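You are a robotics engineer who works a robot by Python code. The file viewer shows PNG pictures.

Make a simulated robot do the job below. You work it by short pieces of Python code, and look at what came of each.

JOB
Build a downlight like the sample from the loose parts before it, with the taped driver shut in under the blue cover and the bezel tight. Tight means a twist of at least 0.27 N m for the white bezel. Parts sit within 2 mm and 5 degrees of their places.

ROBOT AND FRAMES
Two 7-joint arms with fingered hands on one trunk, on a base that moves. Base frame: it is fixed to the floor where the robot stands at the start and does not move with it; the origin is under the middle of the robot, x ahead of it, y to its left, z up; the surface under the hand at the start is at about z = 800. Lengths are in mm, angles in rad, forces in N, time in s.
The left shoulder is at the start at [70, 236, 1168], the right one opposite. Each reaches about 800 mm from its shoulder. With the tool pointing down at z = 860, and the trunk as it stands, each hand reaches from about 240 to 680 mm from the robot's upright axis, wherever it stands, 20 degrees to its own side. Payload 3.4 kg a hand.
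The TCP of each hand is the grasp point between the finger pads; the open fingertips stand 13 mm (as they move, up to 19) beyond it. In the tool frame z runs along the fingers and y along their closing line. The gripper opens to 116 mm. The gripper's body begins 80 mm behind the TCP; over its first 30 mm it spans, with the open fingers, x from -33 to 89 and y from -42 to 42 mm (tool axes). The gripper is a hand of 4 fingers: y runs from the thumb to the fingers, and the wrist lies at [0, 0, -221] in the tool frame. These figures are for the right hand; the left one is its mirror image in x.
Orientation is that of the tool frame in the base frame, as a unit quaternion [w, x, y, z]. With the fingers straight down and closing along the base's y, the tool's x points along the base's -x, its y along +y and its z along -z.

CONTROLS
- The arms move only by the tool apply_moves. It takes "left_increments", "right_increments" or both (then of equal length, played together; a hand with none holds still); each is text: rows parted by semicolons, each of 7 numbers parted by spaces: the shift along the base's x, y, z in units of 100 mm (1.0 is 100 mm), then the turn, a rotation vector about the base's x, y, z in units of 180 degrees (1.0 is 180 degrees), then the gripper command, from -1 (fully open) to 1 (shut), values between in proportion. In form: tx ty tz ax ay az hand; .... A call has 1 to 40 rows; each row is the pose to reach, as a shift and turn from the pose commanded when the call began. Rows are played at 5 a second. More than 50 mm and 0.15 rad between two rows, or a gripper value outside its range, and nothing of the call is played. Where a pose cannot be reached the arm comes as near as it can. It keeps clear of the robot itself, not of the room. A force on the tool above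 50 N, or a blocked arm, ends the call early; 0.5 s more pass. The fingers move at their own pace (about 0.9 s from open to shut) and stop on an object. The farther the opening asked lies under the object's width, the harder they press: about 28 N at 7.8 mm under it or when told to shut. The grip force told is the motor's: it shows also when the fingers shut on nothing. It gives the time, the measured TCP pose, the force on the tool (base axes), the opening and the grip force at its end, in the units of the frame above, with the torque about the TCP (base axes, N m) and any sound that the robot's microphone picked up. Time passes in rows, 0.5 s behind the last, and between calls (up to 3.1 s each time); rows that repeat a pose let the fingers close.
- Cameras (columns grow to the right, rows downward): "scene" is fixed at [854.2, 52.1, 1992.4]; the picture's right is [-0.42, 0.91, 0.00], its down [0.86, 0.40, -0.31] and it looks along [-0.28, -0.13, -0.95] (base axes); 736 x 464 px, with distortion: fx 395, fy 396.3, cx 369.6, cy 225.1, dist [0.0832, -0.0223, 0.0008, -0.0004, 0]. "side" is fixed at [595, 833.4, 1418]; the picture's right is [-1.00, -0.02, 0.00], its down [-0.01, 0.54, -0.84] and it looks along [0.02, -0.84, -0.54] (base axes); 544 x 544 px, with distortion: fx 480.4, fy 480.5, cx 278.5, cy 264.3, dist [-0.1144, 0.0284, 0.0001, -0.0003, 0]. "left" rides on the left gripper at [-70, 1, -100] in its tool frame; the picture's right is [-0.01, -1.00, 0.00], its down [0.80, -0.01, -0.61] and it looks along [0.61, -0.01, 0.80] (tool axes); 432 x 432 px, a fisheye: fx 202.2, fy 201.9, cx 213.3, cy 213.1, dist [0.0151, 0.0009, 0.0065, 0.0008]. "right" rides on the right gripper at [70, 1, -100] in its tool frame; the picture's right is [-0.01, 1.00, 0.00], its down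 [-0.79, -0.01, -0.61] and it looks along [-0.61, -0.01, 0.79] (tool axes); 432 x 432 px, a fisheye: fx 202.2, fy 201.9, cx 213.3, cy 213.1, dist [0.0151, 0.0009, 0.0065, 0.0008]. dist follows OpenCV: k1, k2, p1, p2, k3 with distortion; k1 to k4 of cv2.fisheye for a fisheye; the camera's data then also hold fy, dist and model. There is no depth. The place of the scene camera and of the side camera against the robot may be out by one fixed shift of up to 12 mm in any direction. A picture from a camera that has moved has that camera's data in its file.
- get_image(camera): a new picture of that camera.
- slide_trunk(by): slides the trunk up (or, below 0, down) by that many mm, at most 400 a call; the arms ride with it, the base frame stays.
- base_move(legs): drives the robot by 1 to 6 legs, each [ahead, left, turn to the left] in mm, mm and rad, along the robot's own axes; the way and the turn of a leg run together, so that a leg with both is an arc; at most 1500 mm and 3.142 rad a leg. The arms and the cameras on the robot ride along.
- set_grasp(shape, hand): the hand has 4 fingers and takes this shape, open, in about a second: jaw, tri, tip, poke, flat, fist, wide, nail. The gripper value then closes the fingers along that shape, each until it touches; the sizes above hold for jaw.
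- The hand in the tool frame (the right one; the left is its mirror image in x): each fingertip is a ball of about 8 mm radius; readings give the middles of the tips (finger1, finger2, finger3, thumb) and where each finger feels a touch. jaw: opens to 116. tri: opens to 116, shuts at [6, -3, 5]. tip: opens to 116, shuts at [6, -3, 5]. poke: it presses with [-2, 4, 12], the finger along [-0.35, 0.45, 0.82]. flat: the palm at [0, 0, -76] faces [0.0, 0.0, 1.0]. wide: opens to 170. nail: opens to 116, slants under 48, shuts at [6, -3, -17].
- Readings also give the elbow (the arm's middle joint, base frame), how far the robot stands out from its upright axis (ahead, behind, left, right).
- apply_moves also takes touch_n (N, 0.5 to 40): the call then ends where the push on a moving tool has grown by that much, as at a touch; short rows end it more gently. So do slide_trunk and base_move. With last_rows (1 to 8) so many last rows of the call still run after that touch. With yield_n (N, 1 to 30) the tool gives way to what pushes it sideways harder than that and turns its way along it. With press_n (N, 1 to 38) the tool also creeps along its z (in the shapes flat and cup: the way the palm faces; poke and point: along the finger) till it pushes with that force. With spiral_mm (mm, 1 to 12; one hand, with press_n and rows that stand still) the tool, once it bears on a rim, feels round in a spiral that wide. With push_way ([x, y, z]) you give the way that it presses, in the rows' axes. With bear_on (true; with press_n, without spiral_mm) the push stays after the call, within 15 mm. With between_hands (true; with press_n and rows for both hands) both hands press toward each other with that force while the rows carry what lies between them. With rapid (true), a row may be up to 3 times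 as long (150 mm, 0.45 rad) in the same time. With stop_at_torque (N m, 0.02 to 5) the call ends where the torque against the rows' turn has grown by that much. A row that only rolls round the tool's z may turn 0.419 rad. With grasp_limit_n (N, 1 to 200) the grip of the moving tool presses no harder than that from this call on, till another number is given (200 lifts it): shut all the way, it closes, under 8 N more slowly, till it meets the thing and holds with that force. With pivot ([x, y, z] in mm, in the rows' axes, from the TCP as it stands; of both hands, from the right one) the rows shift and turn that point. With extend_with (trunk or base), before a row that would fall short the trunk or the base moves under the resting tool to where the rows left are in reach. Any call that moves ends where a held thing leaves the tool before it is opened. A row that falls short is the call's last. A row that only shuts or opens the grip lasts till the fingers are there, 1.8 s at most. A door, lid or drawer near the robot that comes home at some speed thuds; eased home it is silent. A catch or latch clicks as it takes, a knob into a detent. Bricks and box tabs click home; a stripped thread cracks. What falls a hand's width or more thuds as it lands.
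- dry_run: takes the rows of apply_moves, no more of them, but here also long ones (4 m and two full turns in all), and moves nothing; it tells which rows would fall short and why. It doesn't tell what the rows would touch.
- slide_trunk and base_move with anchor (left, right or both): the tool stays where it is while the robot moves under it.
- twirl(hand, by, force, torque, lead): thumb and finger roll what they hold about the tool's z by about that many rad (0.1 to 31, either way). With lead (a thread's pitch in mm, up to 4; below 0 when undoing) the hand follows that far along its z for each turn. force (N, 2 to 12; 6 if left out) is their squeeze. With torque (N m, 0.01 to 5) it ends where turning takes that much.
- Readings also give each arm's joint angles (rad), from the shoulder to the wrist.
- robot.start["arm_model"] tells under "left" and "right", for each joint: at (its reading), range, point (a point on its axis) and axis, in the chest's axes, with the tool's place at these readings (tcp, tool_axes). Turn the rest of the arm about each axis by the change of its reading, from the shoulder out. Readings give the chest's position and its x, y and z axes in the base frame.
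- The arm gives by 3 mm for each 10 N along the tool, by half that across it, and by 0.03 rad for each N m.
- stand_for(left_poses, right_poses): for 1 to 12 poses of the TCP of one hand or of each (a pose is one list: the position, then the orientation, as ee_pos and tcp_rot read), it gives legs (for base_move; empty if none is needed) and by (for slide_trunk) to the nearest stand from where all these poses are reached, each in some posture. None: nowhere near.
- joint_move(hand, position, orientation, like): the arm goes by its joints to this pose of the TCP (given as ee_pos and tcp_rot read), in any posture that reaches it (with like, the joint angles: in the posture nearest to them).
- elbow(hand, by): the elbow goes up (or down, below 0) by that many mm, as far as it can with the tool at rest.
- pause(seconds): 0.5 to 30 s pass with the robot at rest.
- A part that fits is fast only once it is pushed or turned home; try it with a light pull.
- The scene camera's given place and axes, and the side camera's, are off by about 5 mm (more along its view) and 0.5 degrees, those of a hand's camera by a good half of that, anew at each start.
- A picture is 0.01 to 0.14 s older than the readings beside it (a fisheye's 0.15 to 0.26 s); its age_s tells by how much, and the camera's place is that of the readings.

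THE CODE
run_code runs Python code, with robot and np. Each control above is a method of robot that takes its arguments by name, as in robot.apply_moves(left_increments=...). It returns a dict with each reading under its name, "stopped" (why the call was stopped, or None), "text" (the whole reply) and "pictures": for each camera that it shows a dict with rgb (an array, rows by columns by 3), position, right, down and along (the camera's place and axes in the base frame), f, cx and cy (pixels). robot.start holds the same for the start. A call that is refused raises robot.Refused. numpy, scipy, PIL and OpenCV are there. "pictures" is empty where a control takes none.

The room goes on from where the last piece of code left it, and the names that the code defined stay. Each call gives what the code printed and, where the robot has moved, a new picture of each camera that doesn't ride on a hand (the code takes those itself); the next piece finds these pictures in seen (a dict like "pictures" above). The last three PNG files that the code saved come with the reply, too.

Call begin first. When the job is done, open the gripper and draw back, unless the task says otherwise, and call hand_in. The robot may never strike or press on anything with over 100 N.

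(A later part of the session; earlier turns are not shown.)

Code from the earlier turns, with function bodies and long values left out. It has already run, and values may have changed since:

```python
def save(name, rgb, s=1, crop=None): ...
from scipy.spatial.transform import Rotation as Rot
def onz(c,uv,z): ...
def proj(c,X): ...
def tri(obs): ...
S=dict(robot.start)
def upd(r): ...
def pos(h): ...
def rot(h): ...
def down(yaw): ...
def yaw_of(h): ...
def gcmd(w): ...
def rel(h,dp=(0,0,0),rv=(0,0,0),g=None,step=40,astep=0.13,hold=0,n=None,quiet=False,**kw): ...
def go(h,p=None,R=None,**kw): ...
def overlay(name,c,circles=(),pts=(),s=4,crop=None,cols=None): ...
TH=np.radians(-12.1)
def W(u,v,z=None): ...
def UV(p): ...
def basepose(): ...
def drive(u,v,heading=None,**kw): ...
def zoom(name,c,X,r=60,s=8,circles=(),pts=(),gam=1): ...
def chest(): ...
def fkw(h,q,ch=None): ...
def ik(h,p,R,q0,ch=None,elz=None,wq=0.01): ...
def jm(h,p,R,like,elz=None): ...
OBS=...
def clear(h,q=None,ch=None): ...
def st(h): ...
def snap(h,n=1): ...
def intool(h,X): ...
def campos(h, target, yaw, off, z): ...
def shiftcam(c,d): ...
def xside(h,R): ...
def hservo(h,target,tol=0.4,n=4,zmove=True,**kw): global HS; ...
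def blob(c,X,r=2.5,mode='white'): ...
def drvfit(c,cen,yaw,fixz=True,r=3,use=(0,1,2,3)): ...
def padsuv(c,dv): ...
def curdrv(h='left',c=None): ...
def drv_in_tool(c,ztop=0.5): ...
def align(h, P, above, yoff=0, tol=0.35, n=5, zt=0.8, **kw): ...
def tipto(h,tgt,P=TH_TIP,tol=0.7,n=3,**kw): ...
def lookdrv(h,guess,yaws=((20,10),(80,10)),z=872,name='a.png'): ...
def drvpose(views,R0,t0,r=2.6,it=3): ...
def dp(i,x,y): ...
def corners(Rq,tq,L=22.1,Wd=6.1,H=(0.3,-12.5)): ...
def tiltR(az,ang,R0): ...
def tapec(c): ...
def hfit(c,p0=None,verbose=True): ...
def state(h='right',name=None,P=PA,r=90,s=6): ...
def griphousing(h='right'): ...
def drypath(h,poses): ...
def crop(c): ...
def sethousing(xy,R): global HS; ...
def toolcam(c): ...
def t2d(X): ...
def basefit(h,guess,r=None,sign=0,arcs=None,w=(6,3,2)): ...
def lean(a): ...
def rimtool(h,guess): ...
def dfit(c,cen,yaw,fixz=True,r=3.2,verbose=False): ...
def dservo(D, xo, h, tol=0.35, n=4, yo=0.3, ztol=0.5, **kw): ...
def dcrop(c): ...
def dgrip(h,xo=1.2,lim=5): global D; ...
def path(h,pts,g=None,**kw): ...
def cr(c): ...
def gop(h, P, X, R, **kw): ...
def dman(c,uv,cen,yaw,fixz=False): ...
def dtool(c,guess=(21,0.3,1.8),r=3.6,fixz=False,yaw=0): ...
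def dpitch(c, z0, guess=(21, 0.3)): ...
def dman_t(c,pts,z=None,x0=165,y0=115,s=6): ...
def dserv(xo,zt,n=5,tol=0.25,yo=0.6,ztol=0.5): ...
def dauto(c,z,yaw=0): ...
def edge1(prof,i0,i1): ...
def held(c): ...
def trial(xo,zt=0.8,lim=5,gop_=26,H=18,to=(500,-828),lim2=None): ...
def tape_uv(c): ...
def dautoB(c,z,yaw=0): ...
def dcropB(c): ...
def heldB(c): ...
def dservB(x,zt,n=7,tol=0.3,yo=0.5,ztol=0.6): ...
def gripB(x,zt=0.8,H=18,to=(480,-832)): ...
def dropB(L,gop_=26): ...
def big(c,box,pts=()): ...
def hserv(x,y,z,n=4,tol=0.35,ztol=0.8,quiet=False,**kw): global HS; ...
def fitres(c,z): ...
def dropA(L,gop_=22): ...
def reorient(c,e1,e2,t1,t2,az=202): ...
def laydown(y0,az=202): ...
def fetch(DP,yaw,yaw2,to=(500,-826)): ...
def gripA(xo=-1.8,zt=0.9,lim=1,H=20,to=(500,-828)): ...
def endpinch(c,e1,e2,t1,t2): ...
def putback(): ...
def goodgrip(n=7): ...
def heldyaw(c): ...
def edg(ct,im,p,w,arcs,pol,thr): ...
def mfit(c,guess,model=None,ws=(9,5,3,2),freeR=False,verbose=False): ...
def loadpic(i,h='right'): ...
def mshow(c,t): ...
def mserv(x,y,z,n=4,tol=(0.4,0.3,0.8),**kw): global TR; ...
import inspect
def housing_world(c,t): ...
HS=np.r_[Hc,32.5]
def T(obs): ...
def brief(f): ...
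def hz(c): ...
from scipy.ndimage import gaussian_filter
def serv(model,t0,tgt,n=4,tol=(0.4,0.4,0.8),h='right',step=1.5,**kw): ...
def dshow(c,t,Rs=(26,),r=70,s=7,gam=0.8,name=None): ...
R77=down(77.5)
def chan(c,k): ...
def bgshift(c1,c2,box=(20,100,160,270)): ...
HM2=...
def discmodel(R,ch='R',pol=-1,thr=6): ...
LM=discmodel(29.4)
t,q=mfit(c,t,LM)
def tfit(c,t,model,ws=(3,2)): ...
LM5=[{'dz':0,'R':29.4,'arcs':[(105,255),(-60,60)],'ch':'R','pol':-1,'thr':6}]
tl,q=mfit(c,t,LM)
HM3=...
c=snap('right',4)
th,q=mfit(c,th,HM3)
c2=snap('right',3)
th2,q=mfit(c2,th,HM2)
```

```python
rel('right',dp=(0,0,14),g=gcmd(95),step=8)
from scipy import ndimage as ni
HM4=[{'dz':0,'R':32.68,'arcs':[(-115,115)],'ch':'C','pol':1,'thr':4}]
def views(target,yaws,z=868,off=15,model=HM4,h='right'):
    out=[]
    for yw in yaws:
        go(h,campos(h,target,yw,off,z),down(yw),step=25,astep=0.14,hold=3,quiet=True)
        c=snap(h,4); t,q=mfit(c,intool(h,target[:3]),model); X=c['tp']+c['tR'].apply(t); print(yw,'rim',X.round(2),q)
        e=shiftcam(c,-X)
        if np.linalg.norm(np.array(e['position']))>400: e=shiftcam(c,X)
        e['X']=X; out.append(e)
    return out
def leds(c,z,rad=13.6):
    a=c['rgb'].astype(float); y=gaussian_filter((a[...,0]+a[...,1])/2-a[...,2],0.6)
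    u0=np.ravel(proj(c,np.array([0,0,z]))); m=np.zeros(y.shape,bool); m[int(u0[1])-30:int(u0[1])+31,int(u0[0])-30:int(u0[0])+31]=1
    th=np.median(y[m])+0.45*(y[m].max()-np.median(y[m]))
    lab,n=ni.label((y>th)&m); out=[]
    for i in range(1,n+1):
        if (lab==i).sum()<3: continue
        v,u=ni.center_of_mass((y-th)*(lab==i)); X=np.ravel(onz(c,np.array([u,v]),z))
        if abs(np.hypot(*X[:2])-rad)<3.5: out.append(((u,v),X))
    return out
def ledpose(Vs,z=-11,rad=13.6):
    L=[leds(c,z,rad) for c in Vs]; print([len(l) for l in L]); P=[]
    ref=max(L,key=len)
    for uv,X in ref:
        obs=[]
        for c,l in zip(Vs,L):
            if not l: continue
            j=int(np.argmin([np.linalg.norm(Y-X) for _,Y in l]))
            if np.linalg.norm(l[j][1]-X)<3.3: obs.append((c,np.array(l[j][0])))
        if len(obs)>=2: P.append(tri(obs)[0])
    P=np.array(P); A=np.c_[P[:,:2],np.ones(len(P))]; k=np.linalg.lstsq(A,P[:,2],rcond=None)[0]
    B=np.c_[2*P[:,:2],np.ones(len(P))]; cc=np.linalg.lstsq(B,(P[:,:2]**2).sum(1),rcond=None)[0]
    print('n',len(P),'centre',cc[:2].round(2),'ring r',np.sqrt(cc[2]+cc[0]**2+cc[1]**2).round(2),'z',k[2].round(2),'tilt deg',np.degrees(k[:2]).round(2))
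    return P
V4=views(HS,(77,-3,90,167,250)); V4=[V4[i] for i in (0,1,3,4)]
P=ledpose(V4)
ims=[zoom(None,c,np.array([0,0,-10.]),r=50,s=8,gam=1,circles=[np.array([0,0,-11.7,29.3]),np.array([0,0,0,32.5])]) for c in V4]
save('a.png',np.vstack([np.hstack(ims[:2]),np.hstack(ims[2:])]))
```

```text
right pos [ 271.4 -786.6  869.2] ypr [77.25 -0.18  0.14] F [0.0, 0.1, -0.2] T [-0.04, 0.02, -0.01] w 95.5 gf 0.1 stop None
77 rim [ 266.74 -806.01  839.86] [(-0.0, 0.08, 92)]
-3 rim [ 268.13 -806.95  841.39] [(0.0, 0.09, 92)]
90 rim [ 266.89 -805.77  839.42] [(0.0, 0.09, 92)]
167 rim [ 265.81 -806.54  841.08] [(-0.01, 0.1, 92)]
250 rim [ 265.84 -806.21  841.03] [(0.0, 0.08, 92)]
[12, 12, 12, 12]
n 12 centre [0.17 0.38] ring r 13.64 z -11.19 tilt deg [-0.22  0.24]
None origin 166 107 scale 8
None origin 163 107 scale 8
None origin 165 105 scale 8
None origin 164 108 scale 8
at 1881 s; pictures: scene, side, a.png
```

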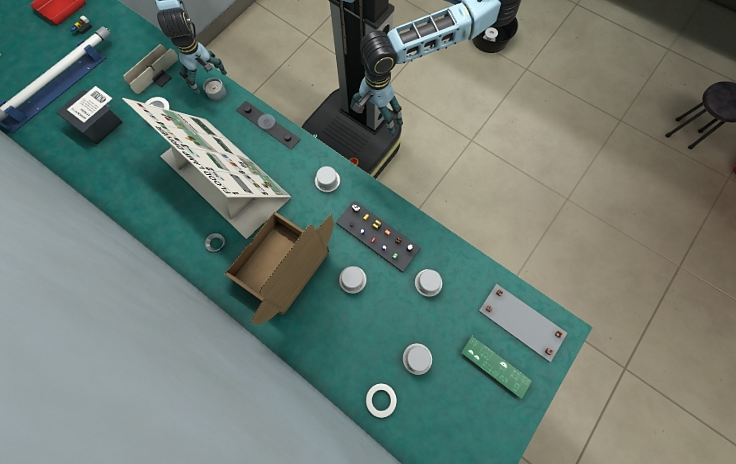

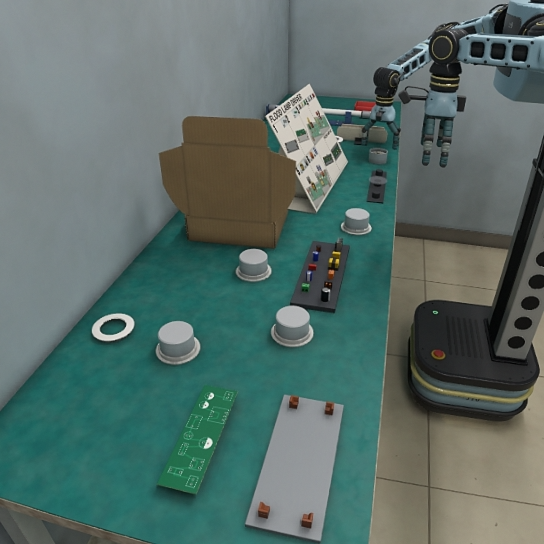

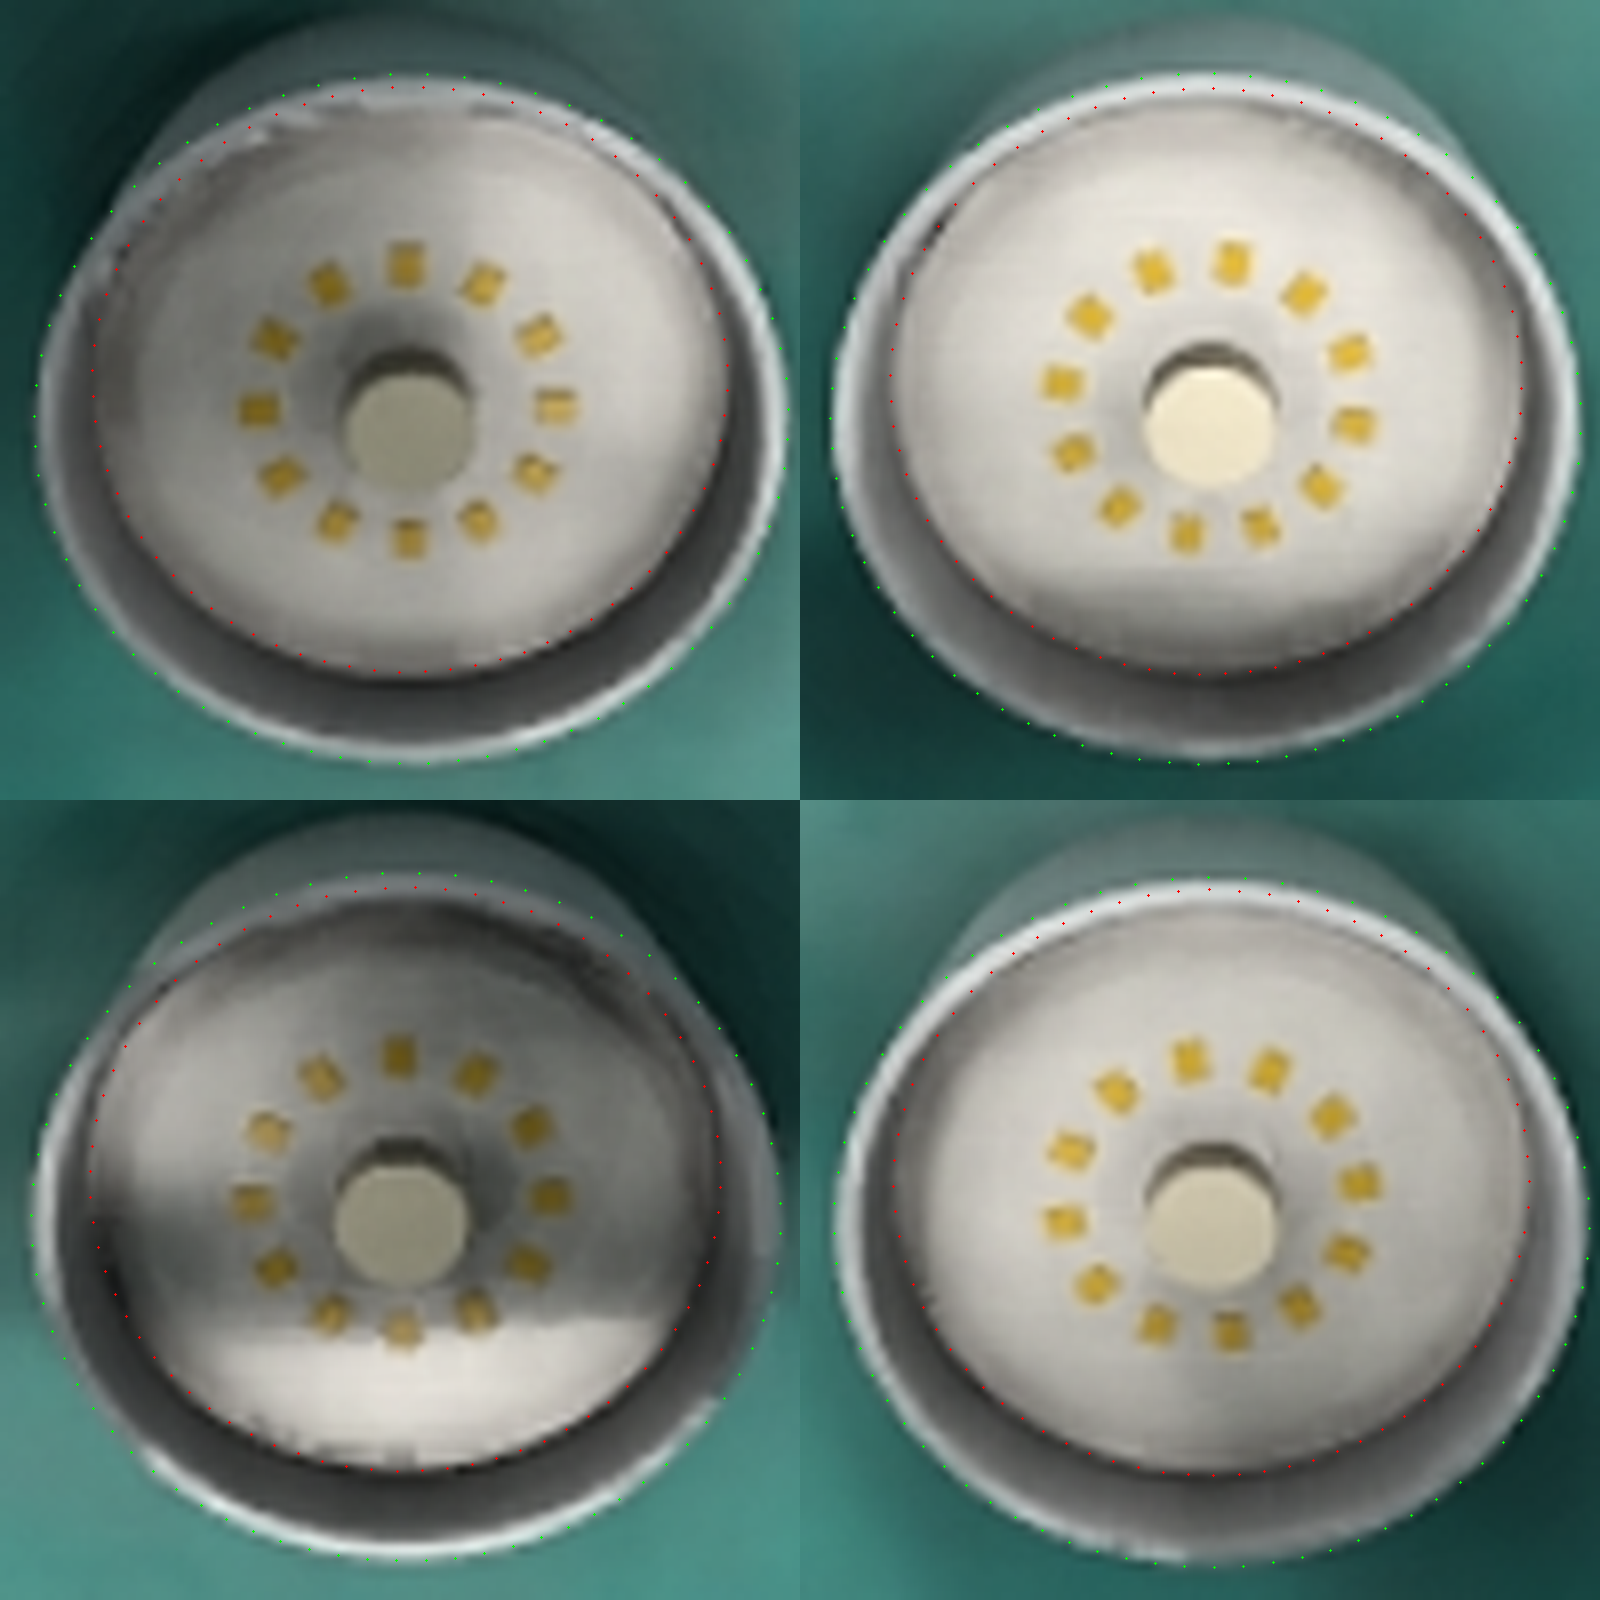

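```python
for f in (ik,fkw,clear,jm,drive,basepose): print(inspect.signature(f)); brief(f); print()
c=seen['scene']; save('a.png',c['rgb'],6,crop=(110,130,350,330))
print(robot.start['arm_model']['right'])
```

```text
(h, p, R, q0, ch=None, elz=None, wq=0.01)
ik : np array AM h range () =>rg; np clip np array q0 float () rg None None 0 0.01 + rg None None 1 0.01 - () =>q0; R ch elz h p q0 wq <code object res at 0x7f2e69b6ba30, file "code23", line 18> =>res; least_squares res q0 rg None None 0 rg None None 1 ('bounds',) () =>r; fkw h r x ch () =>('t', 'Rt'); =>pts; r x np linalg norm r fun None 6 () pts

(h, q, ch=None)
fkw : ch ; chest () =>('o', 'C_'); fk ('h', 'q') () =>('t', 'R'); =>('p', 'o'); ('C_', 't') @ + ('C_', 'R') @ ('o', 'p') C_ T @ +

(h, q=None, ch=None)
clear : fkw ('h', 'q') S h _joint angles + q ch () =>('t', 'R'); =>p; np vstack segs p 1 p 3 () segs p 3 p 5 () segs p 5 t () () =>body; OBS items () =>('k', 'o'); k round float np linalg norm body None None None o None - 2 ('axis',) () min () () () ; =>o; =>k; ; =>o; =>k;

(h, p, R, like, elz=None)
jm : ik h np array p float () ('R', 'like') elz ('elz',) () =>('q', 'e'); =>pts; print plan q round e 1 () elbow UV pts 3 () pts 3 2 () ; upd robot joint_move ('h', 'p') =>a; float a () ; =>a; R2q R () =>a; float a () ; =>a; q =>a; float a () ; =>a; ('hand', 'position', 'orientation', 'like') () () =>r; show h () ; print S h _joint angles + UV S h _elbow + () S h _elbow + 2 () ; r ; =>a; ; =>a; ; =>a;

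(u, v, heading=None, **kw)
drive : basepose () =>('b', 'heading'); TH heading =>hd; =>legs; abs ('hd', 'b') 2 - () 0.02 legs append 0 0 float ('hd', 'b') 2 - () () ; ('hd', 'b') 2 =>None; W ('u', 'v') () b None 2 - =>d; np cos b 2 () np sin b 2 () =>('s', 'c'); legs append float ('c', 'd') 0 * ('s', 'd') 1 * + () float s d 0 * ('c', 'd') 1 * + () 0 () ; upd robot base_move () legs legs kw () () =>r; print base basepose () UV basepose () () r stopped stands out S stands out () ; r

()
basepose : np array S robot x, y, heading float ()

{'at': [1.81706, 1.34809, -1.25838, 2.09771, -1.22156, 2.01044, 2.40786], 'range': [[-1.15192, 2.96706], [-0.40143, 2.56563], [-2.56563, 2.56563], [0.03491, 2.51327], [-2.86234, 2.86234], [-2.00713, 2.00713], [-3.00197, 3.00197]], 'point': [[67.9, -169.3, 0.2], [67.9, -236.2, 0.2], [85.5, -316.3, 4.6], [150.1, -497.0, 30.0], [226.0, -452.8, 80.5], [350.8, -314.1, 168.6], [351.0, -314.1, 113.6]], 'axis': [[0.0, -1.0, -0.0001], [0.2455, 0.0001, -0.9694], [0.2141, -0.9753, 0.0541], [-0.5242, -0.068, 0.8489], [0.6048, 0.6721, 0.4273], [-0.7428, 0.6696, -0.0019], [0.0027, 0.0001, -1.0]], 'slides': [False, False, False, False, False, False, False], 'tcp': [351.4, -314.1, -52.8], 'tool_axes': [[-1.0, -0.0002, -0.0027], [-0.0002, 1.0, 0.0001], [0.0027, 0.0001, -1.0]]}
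at 1881 s; pictures: a.png
```

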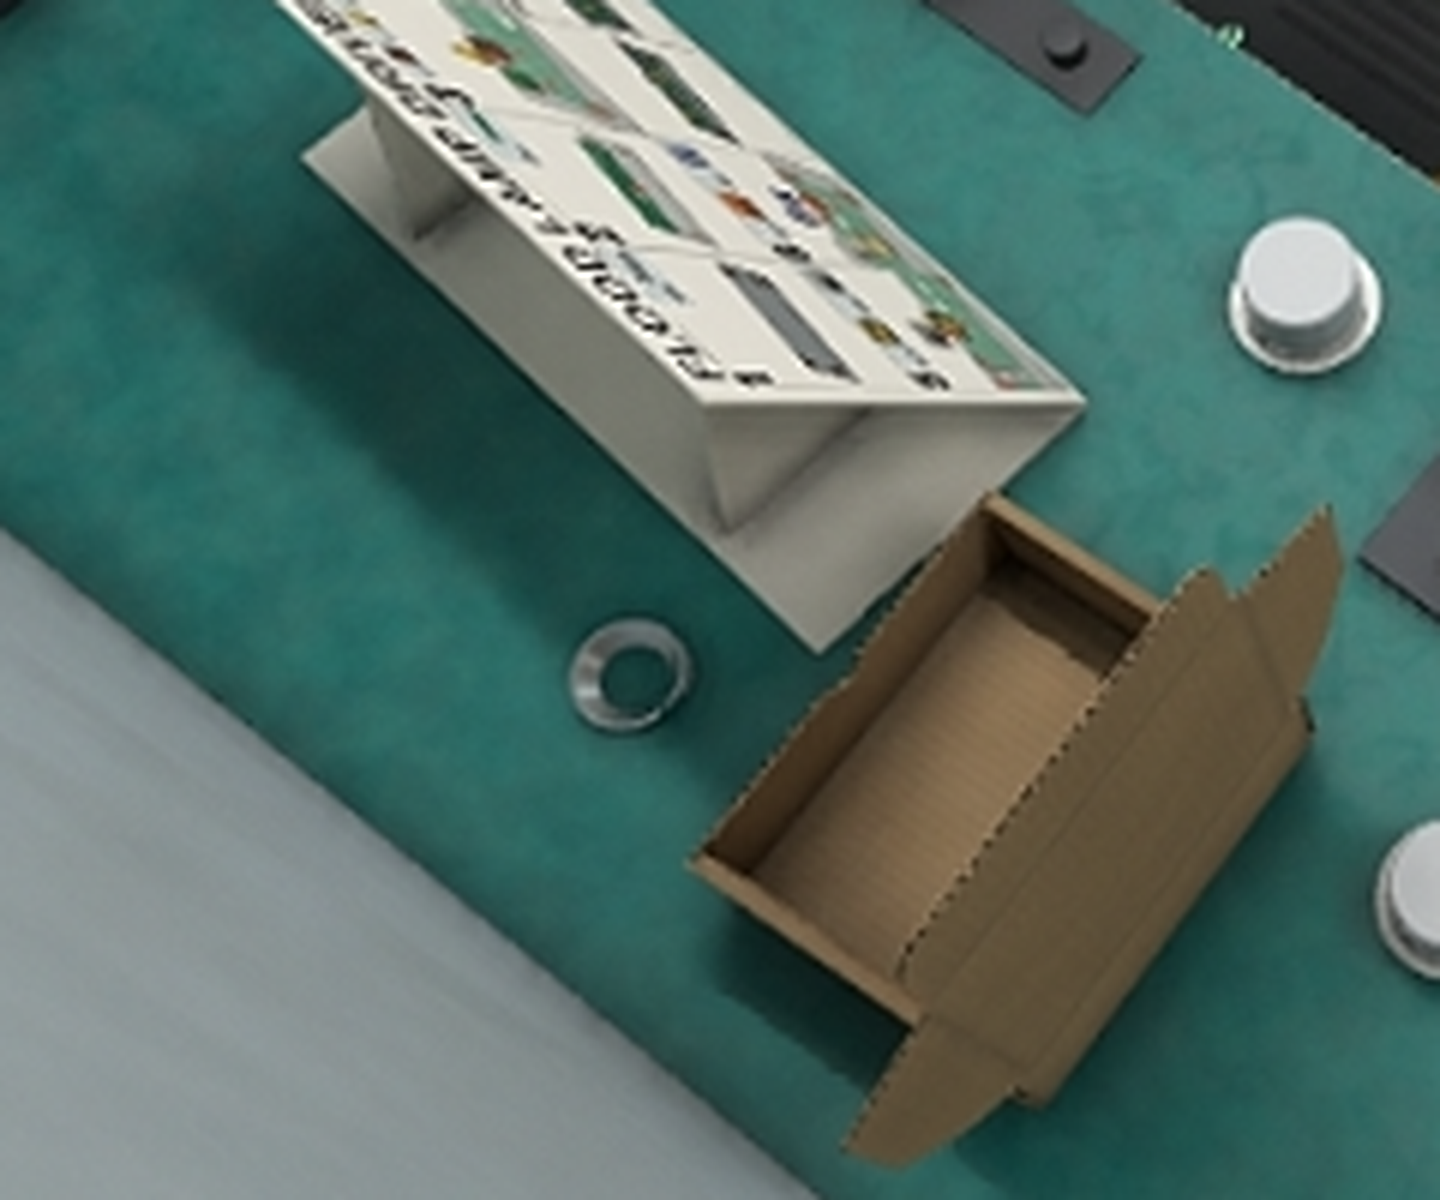

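```python
sc=seen['scene']
def sp(x,y,z): return UV(np.ravel(onz(sc,np.array([110+x/6-0.42,130+y/6-0.42]),z+7)))
print('refl',sp(630,675,808),'stand corner',sp(820,652,801),'stand far',sp(303,158,801),'support foot',sp(725,530,802))
for z in (880,900,920): print('box',z,sp(692,862,z),sp(990,497,z))
print({k:(v.shape,UV(v[0]),v[0][2],UV(v[-1]),v[-1][2]) for k,v in OBS.items()})
o0,C0=chest(); b=basepose(); print(o0,b)
def chest_at(u,v,z):
    return (np.r_[W(u,v,0)[:2]+(o0[:2]-b[:2]),z],C0)
q0=np.array(S['right_joint angles'])
RF=W(828,-356,0)
for yw in (167.9,123,77.9):
  Rw=down(yw); p=np.r_[(RF-Rw.apply([19,0,0]))[:2],813]
  for (u,v,z) in ((360,-120,1400),(360,-120,1350),(360,-60,1400),(360,-180,1400),(360,-120,1430),(380,-120,1430),(330,-120,1380)):
    ch=chest_at(u,v,z); out=[]
    for elz in (None,1400):
        q,e,pts=ik('right',p,Rw,[0.9,0.5,-1.5,0.9,-2,1.2,0.0],ch,elz)
        out.append((round(e,1),UV(pts[3]).round(),round(pts[3][2]),clear('right',q,ch),q.round(2)))
    print(yw,u,v,z,out[0][:4],out[1])
```

```text
refl [ 843.34 -350.58] stand corner [ 776.72 -285.92] stand far [ 736.3 -697.3] support foot [ 757.32 -369.89]
box 880 [ 890.19 -228.72] [ 671.28 -239.65]
box 900 [ 889.   -220.42] [ 674.04 -231.16]
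box 920 [ 887.8  -212.12] [ 676.81 -222.66]
{'lid': ((75, 3), array([664., -57.]), np.float64(1120.0), array([664., -45.]), np.float64(860.0)), 'sheet': ((95, 3), array([ 721.02, -286.22]), np.float64(1063.0), array([ 533.31, -684.41]), np.float64(800.0))}
[-105.7 -492.2 1283. ] [-105.4  -491.     -0.21]
167.9 360 -120 1400 (np.float64(0.0), array([ 610., -477.]), 1231, {'lid': 311, 'sheet': 49}) (np.float64(1.1), array([ 674., -430.]), 1299, {'lid': 311, 'sheet': 73}, array([ 1.27,  0.33, -2.57,  1.07, -1.21,  0.49, -0.89]))
167.9 360 -120 1350 (np.float64(0.0), array([ 609., -508.]), 1207, {'lid': 311, 'sheet': 43}) (np.float64(0.9), array([ 680., -455.]), 1294, {'lid': 311, 'sheet': 74}, array([ 1.44,  0.43, -2.57,  1.31, -1.35,  0.53, -0.74]))
167.9 360 -60 1400 (np.float64(0.0), array([ 598., -441.]), 1237, {'lid': 311, 'sheet': 46}) (np.float64(1.1), array([ 663., -401.]), 1300, {'lid': 309, 'sheet': 70}, array([ 1.26,  0.45, -2.57,  1.04, -1.11,  0.47, -1.1 ]))
167.9 360 -180 1400 (np.float64(0.0), array([ 622., -504.]), 1224, {'lid': 311, 'sheet': 51}) (np.float64(1.2), array([ 680., -454.]), 1294, {'lid': 311, 'sheet': 74}, array([ 1.26,  0.2 , -2.57,  1.04, -1.24,  0.52, -0.75]))
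167.9 360 -120 1430 (np.float64(0.0), array([ 609., -451.]), 1244, {'lid': 311, 'sheet': 51}) (np.float64(1.3), array([ 664., -413.]), 1298, {'lid': 310, 'sheet': 70}, array([ 1.15,  0.27, -2.57,  0.87, -1.07,  0.48, -1.03]))
167.9 380 -120 1430 (np.float64(0.0), array([ 623., -468.]), 1248, {'lid': 311, 'sheet': 55}) (np.float64(1.0), array([ 685., -424.]), 1306, {'lid': 311, 'sheet': 75}, array([ 1.17,  0.31, -2.57,  1.  , -1.24,  0.44, -0.87]))
167.9 330 -120 1380 (np.float64(0.0), array([ 591., -467.]), 1217, {'lid': 311, 'sheet': 41}) (np.float64(1.3), array([ 649., -424.]), 1287, {'lid': 311, 'sheet': 66}, array([ 1.3 ,  0.31, -2.57,  0.99, -1.07,  0.55, -1.02]))
123 360 -120 1400 (np.float64(0.0), array([ 609., -466.]), 1223, {'lid': 298, 'sheet': 48}) (np.float64(1.1), array([ 676., -420.]), 1296, {'lid': 298, 'sheet': 76}, array([ 1.26,  0.29, -2.57,  1.03, -1.18,  0.5 , -0.11]))
123 360 -120 1350 (np.float64(0.0), array([ 607., -498.]), 1195, {'lid': 298, 'sheet': 41}) (np.float64(1.0), array([ 684., -443.]), 1292, {'lid': 298, 'sheet': 77}, array([ 1.44,  0.38, -2.57,  1.28, -1.32,  0.54,  0.04]))
123 360 -60 1400 (np.float64(0.0), array([ 598., -432.]), 1230, {'lid': 298, 'sheet': 47}) (np.float64(1.1), array([ 667., -391.]), 1298, {'lid': 296, 'sheet': 73}, array([ 1.26,  0.41, -2.57,  1.02, -1.1 ,  0.48, -0.3 ]))
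123 360 -180 1400 (np.float64(0.0), array([ 619., -491.]), 1216, {'lid': 298, 'sheet': 50}) (np.float64(1.2), array([ 680., -442.]), 1291, {'lid': 298, 'sheet': 76}, array([ 1.25,  0.15, -2.57,  0.99, -1.19,  0.54,  0.01]))
123 360 -120 1430 (np.float64(0.0), array([ 609., -438.]), 1239, {'lid': 298, 'sheet': 51}) (np.float64(1.4), array([ 664., -402.]), 1295, {'lid': 297, 'sheet': 72}, array([ 1.14,  0.23, -2.57,  0.83, -1.04,  0.5 , -0.25]))
123 380 -120 1430 (np.float64(0.0), array([ 621., -457.]), 1240, {'lid': 298, 'sheet': 55}) (np.float64(1.1), array([ 686., -414.]), 1303, {'lid': 298, 'sheet': 78}, array([ 1.17,  0.27, -2.57,  0.97, -1.2 ,  0.46, -0.09]))
123 330 -120 1380 (np.float64(0.0), array([ 592., -455.]), 1210, {'lid': 298, 'sheet': 41}) (np.float64(1.4), array([ 651., -413.]), 1284, {'lid': 298, 'sheet': 68}, array([ 1.29,  0.27, -2.57,  0.95, -1.04,  0.57, -0.24]))
77.9 360 -120 1400 (np.float64(0.0), array([ 610., -450.]), 1215, {'lid': 293, 'sheet': 52}) (np.float64(1.3), array([ 676., -409.]), 1290, {'lid': 293, 'sheet': 83}, array([ 1.24,  0.25, -2.57,  0.94, -1.08,  0.53,  0.6 ]))
77.9 360 -120 1350 (np.float64(0.0), array([ 607., -485.]), 1184, {'lid': 293, 'sheet': 42}) (np.float64(1.1), array([ 686., -433.]), 1288, {'lid': 293, 'sheet': 86}, array([ 1.42,  0.34, -2.57,  1.21, -1.23,  0.56,  0.76]))
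77.9 360 -60 1400 (np.float64(0.0), array([ 601., -417.]), 1222, {'lid': 293, 'sheet': 51}) (np.float64(1.3), array([ 668., -380.]), 1292, {'lid': 290, 'sheet': 81}, array([ 1.24,  0.37, -2.57,  0.93, -1.01,  0.51,  0.41]))
77.9 360 -180 1400 (np.float64(0.0), array([ 619., -474.]), 1209, {'lid': 293, 'sheet': 53}) (np.float64(1.5), array([ 678., -432.]), 1284, {'lid': 293, 'sheet': 83}, array([ 1.22,  0.11, -2.57,  0.89, -1.1 ,  0.57,  0.71]))
77.9 360 -120 1430 (np.float64(0.0), array([ 613., -418.]), 1234, {'lid': 293, 'sheet': 57}) (np.float64(1.8), array([ 662., -390.]), 1287, {'lid': 291, 'sheet': 79}, array([ 1.11,  0.18, -2.57,  0.72, -0.94,  0.54,  0.44]))
77.9 380 -120 1430 (np.float64(0.0), array([ 621., -441.]), 1233, {'lid': 293, 'sheet': 59}) (np.float64(1.3), array([ 686., -403.]), 1297, {'lid': 292, 'sheet': 86}, array([ 1.15,  0.23, -2.57,  0.88, -1.1 ,  0.49,  0.6 ]))
77.9 330 -120 1380 (np.float64(0.0), array([ 595., -437.]), 1205, {'lid': 293, 'sheet': 45}) (np.float64(1.7), array([ 650., -401.]), 1276, {'lid': 292, 'sheet': 74}, array([ 1.27,  0.22, -2.57,  0.85, -0.95,  0.6 ,  0.47]))
at 1881 s; pictures: none, as the robot has not moved
```

```python
def chest_at(u,v,z,hd=0):
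    Rz=Rot.from_euler('z',TH+np.radians(hd)-b[2]).as_matrix()
    return (np.r_[W(u,v,0)[:2],z],Rz@C0)
print(TH)
RF=W(830,-354,0)
for yw in (167.9,77.9):
  Rw=down(yw); p=np.r_[(RF-Rw.apply([19,0,0]))[:2],813]
  for hd,u in ((25,325),(40,300)):
   for v in (-300,-200,-100):
    for z in (1350,1430):
      ch=chest_at(u,v,z,hd); out=[]
      for elz in (None,1400):
        q,e,pts=ik('right',p,Rw,[0.9,0.5,-1.5,0.9,-2,1.2,0.0],ch,elz)
        out.append((round(float(e),1),UV(pts[3]).round(),round(pts[3][2]),clear('right',q,ch)['sheet'],q.round(2)))
      print(yw,hd,u,v,z,out[0][:4],out[1])
save('a.png',seen['side']['rgb'],4,crop=(340,0,544,430))
```

```text
-0.21118483949131386
167.9 25 325 -300 1350 (0.0, array([ 704., -579.]), 1210, 74) (0.8, array([ 757., -497.]), 1299, 91, array([ 1.46,  0.53, -2.57,  1.45, -1.55,  0.52, -0.17]))
167.9 25 325 -300 1430 (0.0, array([ 688., -533.]), 1249, 74) (0.9, array([ 733., -462.]), 1310, 87, array([ 1.18,  0.37, -2.57,  1.06, -1.3 ,  0.42, -0.41]))
167.9 25 325 -200 1350 (0.0, array([ 683., -542.]), 1238, 71) (0.7, array([ 741., -479.]), 1304, 88, array([ 1.46,  0.84, -2.57,  1.55, -1.69,  0.49, -0.31]))
167.9 25 325 -200 1430 (0.0, array([ 680., -497.]), 1270, 74) (0.8, array([ 735., -430.]), 1321, 87, array([ 1.18,  0.62, -2.57,  1.18, -1.39,  0.33, -0.52]))
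167.9 25 325 -100 1350 (0.0, array([ 660., -482.]), 1266, 68) (0.6, array([ 708., -443.]), 1308, 82, array([ 1.44,  1.1 , -2.57,  1.53, -1.62,  0.46, -0.64]))
167.9 25 325 -100 1430 (0.0, array([ 663., -440.]), 1287, 70) (0.8, array([ 721., -384.]), 1325, 84, array([ 1.14,  0.82, -2.57,  1.15, -1.12,  0.26, -0.97]))
167.9 40 300 -300 1350 (0.0, array([ 729., -557.]), 1247, 84) (0.6, array([ 771., -489.]), 1306, 93, array([ 1.45,  0.94, -2.57,  1.58, -1.74,  0.49, -0.09]))
167.9 40 300 -300 1430 (0.0, array([ 718., -516.]), 1276, 83) (0.7, array([ 758., -437.]), 1324, 91, array([ 1.18,  0.7 , -2.57,  1.22, -1.44,  0.3 , -0.27]))
167.9 40 300 -200 1350 (0.0, array([ 713., -503.]), 1282, 82) (0.5, array([ 744., -465.]), 1311, 89, array([ 1.42,  1.23, -2.57,  1.62, -1.78,  0.45, -0.32]))
167.9 40 300 -200 1430 (0.0, array([ 711., -464.]), 1301, 82) (0.7, array([ 753., -399.]), 1331, 90, array([ 1.12,  0.92, -2.57,  1.26, -1.39,  0.21, -0.51]))
167.9 40 300 -100 1350 (0.0, array([ 697., -428.]), 1308, 79) (0.4, array([ 712., -414.]), 1317, 83, array([ 1.37,  1.45, -2.57,  1.54, -1.55,  0.38, -0.77]))
167.9 40 300 -100 1430 (0.0, array([ 694., -398.]), 1312, 78) (0.8, array([ 735., -348.]), 1331, 86, array([ 0.97,  1.09, -2.49,  1.17, -0.65,  0.17, -1.41]))
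77.9 25 325 -300 1350 (0.0, array([ 692., -562.]), 1184, 72) (0.9, array([ 756., -477.]), 1295, 104, array([ 1.45,  0.46, -2.57,  1.34, -1.39,  0.53,  1.27]))
77.9 25 325 -300 1430 (0.0, array([ 677., -509.]), 1232, 77) (1.2, array([ 726., -444.]), 1301, 98, array([ 1.16,  0.3 , -2.57,  0.91, -1.1 ,  0.46,  0.99]))
77.9 25 325 -200 1350 (0.0, array([ 679., -528.]), 1215, 75) (0.7, array([ 748., -457.]), 1302, 102, array([ 1.45,  0.76, -2.57,  1.46, -1.55,  0.49,  1.18]))
77.9 25 325 -200 1430 (0.0, array([ 671., -481.]), 1250, 78) (0.9, array([ 735., -412.]), 1315, 100, array([ 1.17,  0.55, -2.57,  1.08, -1.2 ,  0.37,  0.9 ]))
77.9 25 325 -100 1350 (0.0, array([ 663., -471.]), 1250, 76) (0.6, array([ 721., -423.]), 1306, 97, array([ 1.44,  1.02, -2.57,  1.46, -1.51,  0.46,  0.88]))
77.9 25 325 -100 1430 (0.0, array([ 661., -426.]), 1271, 78) (0.9, array([ 725., -367.]), 1320, 97, array([ 1.14,  0.75, -2.57,  1.08, -0.99,  0.31,  0.52]))
77.9 40 300 -300 1350 (0.0, array([ 724., -546.]), 1227, 92) (0.7, array([ 774., -468.]), 1304, 108, array([ 1.45,  0.86, -2.57,  1.49, -1.57,  0.48,  1.37]))
77.9 40 300 -300 1430 (0.0, array([ 706., -504.]), 1256, 90) (0.8, array([ 755., -421.]), 1318, 104, array([ 1.17,  0.63, -2.57,  1.1 , -1.19,  0.34,  1.09]))
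77.9 40 300 -200 1350 (0.0, array([ 715., -493.]), 1268, 93) (0.5, array([ 754., -445.]), 1309, 104, array([ 1.43,  1.15, -2.57,  1.55, -1.65,  0.45,  1.18]))
77.9 40 300 -200 1430 (0.0, array([ 705., -456.]), 1285, 92) (0.7, array([ 755., -383.]), 1327, 104, array([ 1.13,  0.86, -2.57,  1.18, -1.15,  0.24,  0.87]))
77.9 40 300 -100 1350 (0.0, array([ 703., -420.]), 1298, 92) (0.5, array([ 724., -398.]), 1314, 97, array([ 1.39,  1.37, -2.57,  1.49, -1.47,  0.4 ,  0.77]))
77.9 40 300 -100 1430 (0.0, array([ 698., -386.]), 1304, 90) (0.9, array([ 742., -328.]), 1327, 100, array([ 1.02,  1.01, -2.57,  1.11, -0.49,  0.2 ,  0.08]))
at 1881 s; pictures: a.png
```

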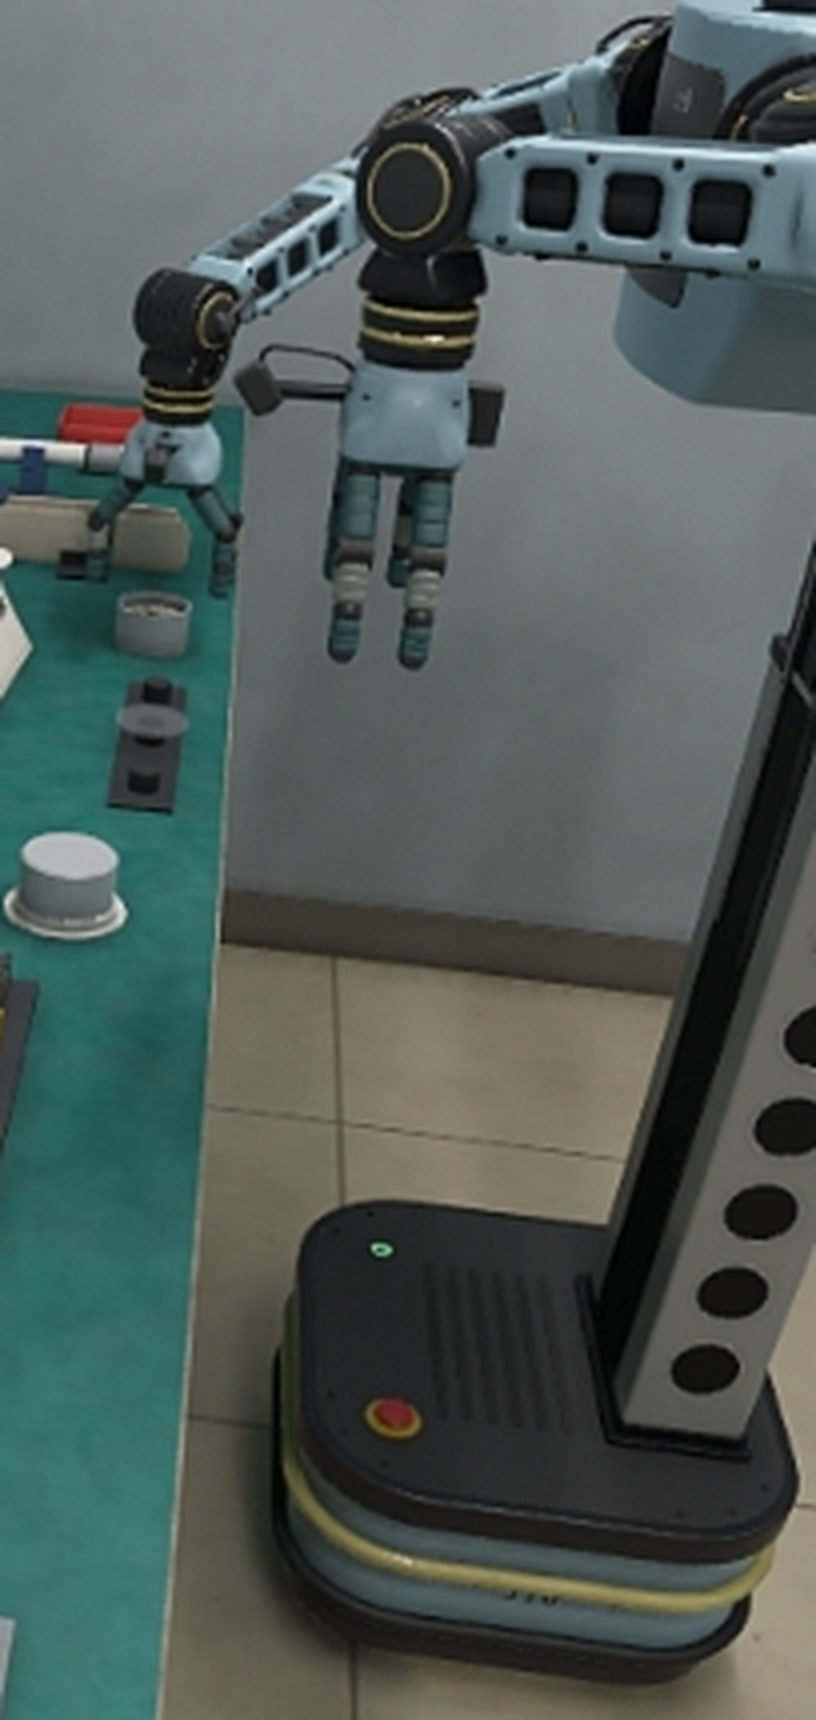

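```python
go('right',W(400,-760,960),down(170),step=30,astep=0.14)
go('right',W(400,-760,1095),down(90),step=30,astep=0.14)
upd(robot.slide_trunk(by=110)); print(pos('right'),pos('left'),S['chest position'])
drive(120,-230)
drive(250,-230,heading=TH+np.radians(40))
st('right'); st('left'); print(UV(pos('right')),pos('right')[2],yaw_of('right'),UV(pos('left')))
```

```text
right pos [ 231.7 -828.5  960. ] ypr [170.02   0.02  -0.23] F [0.1, 0.6, -0.2] T [0.0, 0.0, 0.0] w 95.5 gf 0.0 stop None
right pos [ 231.7 -827.1 1095.3] ypr [89.84 -0.16 -0.16] F [-0.2, -0.7, -0.3] T [0.04, 0.03, 0.03] w 95.5 gf 0.1 stop None
[ 233.  -826.2 1203.9] [ 266.4 -194.2 1168.7] [-105.9, -492.8, 1392.3]
base [  71.8  -250.2    -0.21] [ 122.65 -229.59] None stands out [476.0, 263.0, 573.0, 549.0]
base [ 192.9  -279.4     0.52] [ 247.18 -232.76] None stands out [476.0, 263.0, 575.0, 547.0]
   elbow [ 715.5 -453.7] 1379.4 {'lid': 129, 'sheet': 195} [1.395, 1.187, -1.262, 2.117, -1.552, 1.731, 0.716] chest z 1392.0
   elbow [-68.19 170.19] 1410.8 {'lid': 503, 'sheet': 717} [1.306, 1.822, -1.335, 2.386, -1.541, 1.504, -1.007] chest z 1392.0
[ 716.9  -152.51] 1205.7 [131.48   0.14  -0.31] [224.86 248.25]
at 1895 s; pictures: scene, side
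```

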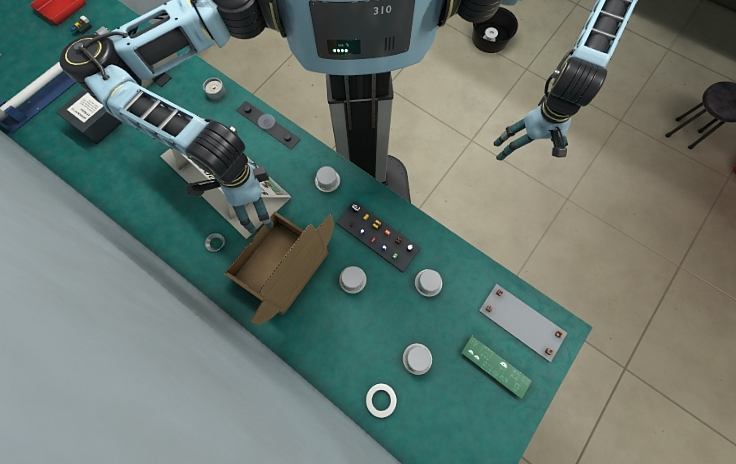

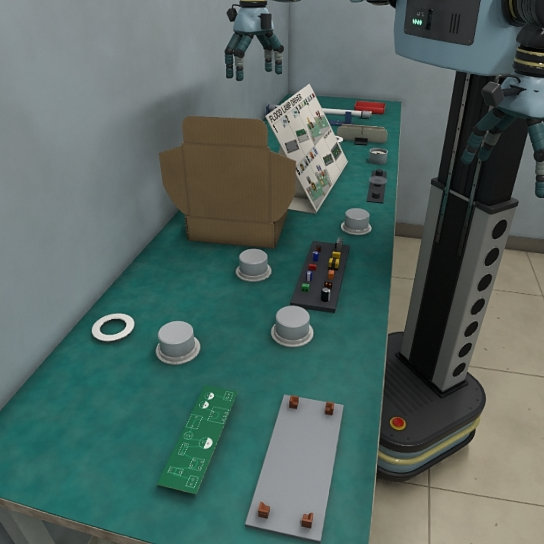

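```python
drive(303,-230,heading=basepose()[2])
def st2(h='right'):
    t,R_,p=fkw(h,S[h+'_joint angles']); e=np.array(S[h+'_elbow'])
    print('   TCP',UV(pos(h)).round(),pos(h)[2],'elbow',UV(e).round(),e[2],clear(h),np.round(S[h+'_joint angles'],2),'chest',S['chest position'][2])
st2()
go('right',W(800,-280,1200),down(110),step=25,astep=0.12,g=gcmd(72)); st2()
go('right',W(828,-345,1130),down(100),step=25,astep=0.12,hold=2); st2()
c=snap('right',3); save('a.png',c['rgb'],2)
```

```text
base [ 212.5  -278.3     0.52] [ 266.12 -227.57] stopped in leg 1: the robot was blocked (the scanner: something stands in the base's way); the commanded pose is now the measured one stands out [477.0, 263.0, 574.0, 548.0]
   TCP [ 741. -151.] 1206.3 elbow [ 735. -450.] 1379.0 {'lid': 128, 'sheet': 197} [ 1.4   1.19 -1.26  2.12 -1.55  1.73  0.72] chest 1392.5
right pos [ 723.4 -441.5 1195.9] ypr [110.11   0.19   0.13] F [-1.1, 0.0, 0.7] T [0.04, 0.01, -0.02] w 71.9 gf 0.1 stop None
   TCP [ 800. -280.] 1195.9 elbow [ 667. -555.] 1399.1 {'lid': 236, 'sheet': 154} [ 1.31  1.65 -1.24  2.13 -1.51  1.62  0.65] chest 1392.0
right pos [ 738.4 -508.6 1130.9] ypr [100.23  -0.23   0.1 ] F [0.5, -0.4, 0.6] T [-0.01, -0.01, 0.0] w 71.9 gf 0.0 stop None
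   TCP [ 829. -343.] 1130.9 elbow [ 637. -577.] 1408.4 {'lid': 287, 'sheet': 130} [ 1.19  1.79 -1.37  2.04 -1.58  1.37  0.61] chest 1392.0
at 1903 s; pictures: scene, side, a.png
```

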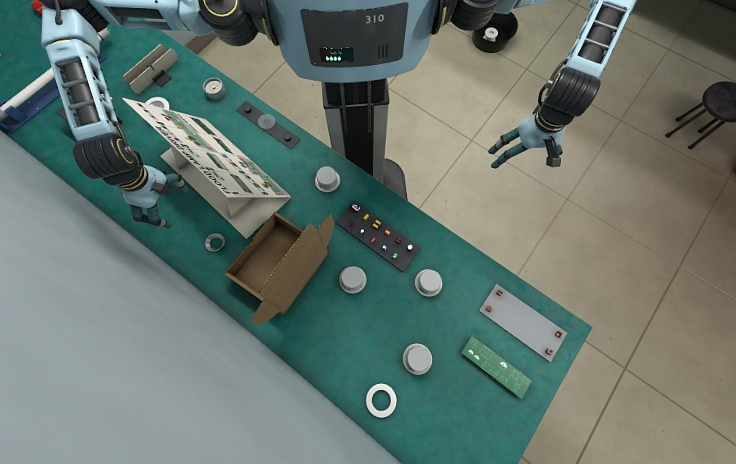

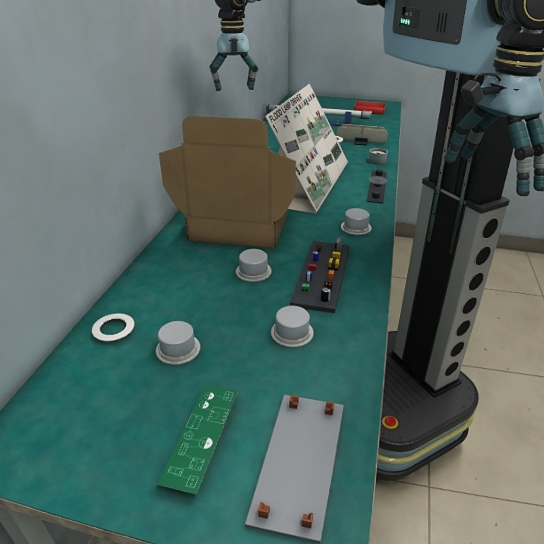

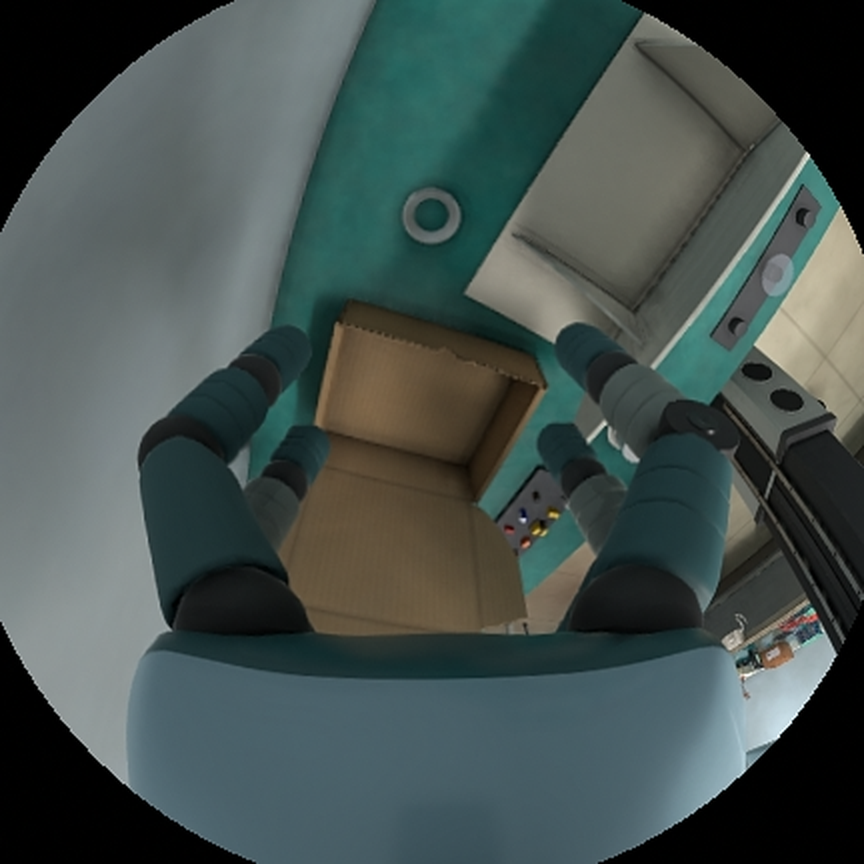

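```python
c_hi=c
for yw in (167.9,123,100,77.9):
    Rw=down(yw); p=np.r_[(RF-Rw.apply([19,0,0]))[:2],813]; out=[]
    for elz in (None,1400):
        q,e,pts=ik('right',p,Rw,S['right_joint angles'],None,elz)
        out.append((round(float(e),1),UV(pts[3]).round(),round(pts[3][2]),clear('right',q)['sheet'],q.round(2)))
    print(yw,out)
go('right',W(835,-370,1040),down(150),step=20,astep=0.12,hold=2); st2()
c=snap('right',3)
pts=[np.array(x) for x in OBS['sheet']]
overlay('a.png',c,pts=pts,s=3)
overlay('b.png',c_hi,pts=pts,s=3)
```

```text
167.9 [(0.0, array([ 699., -482.]), 1287, 79, array([ 0.68,  1.17, -1.67,  1.33, -1.77,  0.6 , -0.55])), (0.7, array([ 734., -425.]), 1321, 87, array([ 1.27,  1.  , -2.57,  1.34, -1.38,  0.32, -0.55]))]
123 [(0.0, array([ 699., -476.]), 1281, 81, array([ 0.67,  1.14, -1.62,  1.31, -1.78,  0.64,  0.23])), (0.7, array([ 736., -415.]), 1320, 90, array([ 1.27,  0.97, -2.57,  1.31, -1.33,  0.33,  0.22]))]
100 [(0.0, array([ 699., -472.]), 1278, 85, array([ 0.66,  1.12, -1.59,  1.28, -1.76,  0.66,  0.6 ])), (0.7, array([ 737., -410.]), 1318, 95, array([ 1.27,  0.95, -2.57,  1.28, -1.27,  0.34,  0.57]))]
77.9 [(0.0, array([ 699., -469.]), 1275, 89, array([ 0.66,  1.11, -1.57,  1.24, -1.74,  0.67,  0.95])), (0.8, array([ 737., -407.]), 1317, 100, array([ 1.27,  0.93, -2.57,  1.25, -1.19,  0.35,  0.89]))]
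right pos [ 737.7 -537.1 1043.1] ypr [149.87  -0.06   0.22] F [0.6, -0.4, -0.2] T [-0.02, 0.01, -0.03] w 71.9 gf 0.0 stop None
   TCP [ 834. -371.] 1043.1 elbow [ 645. -574.] 1401.6 {'lid': 316, 'sheet': 120} [ 1.04  1.76 -1.5   1.93 -1.65  1.1  -0.33] chest 1389.6
at 1905 s; pictures: scene, side, a.png, b.png
```

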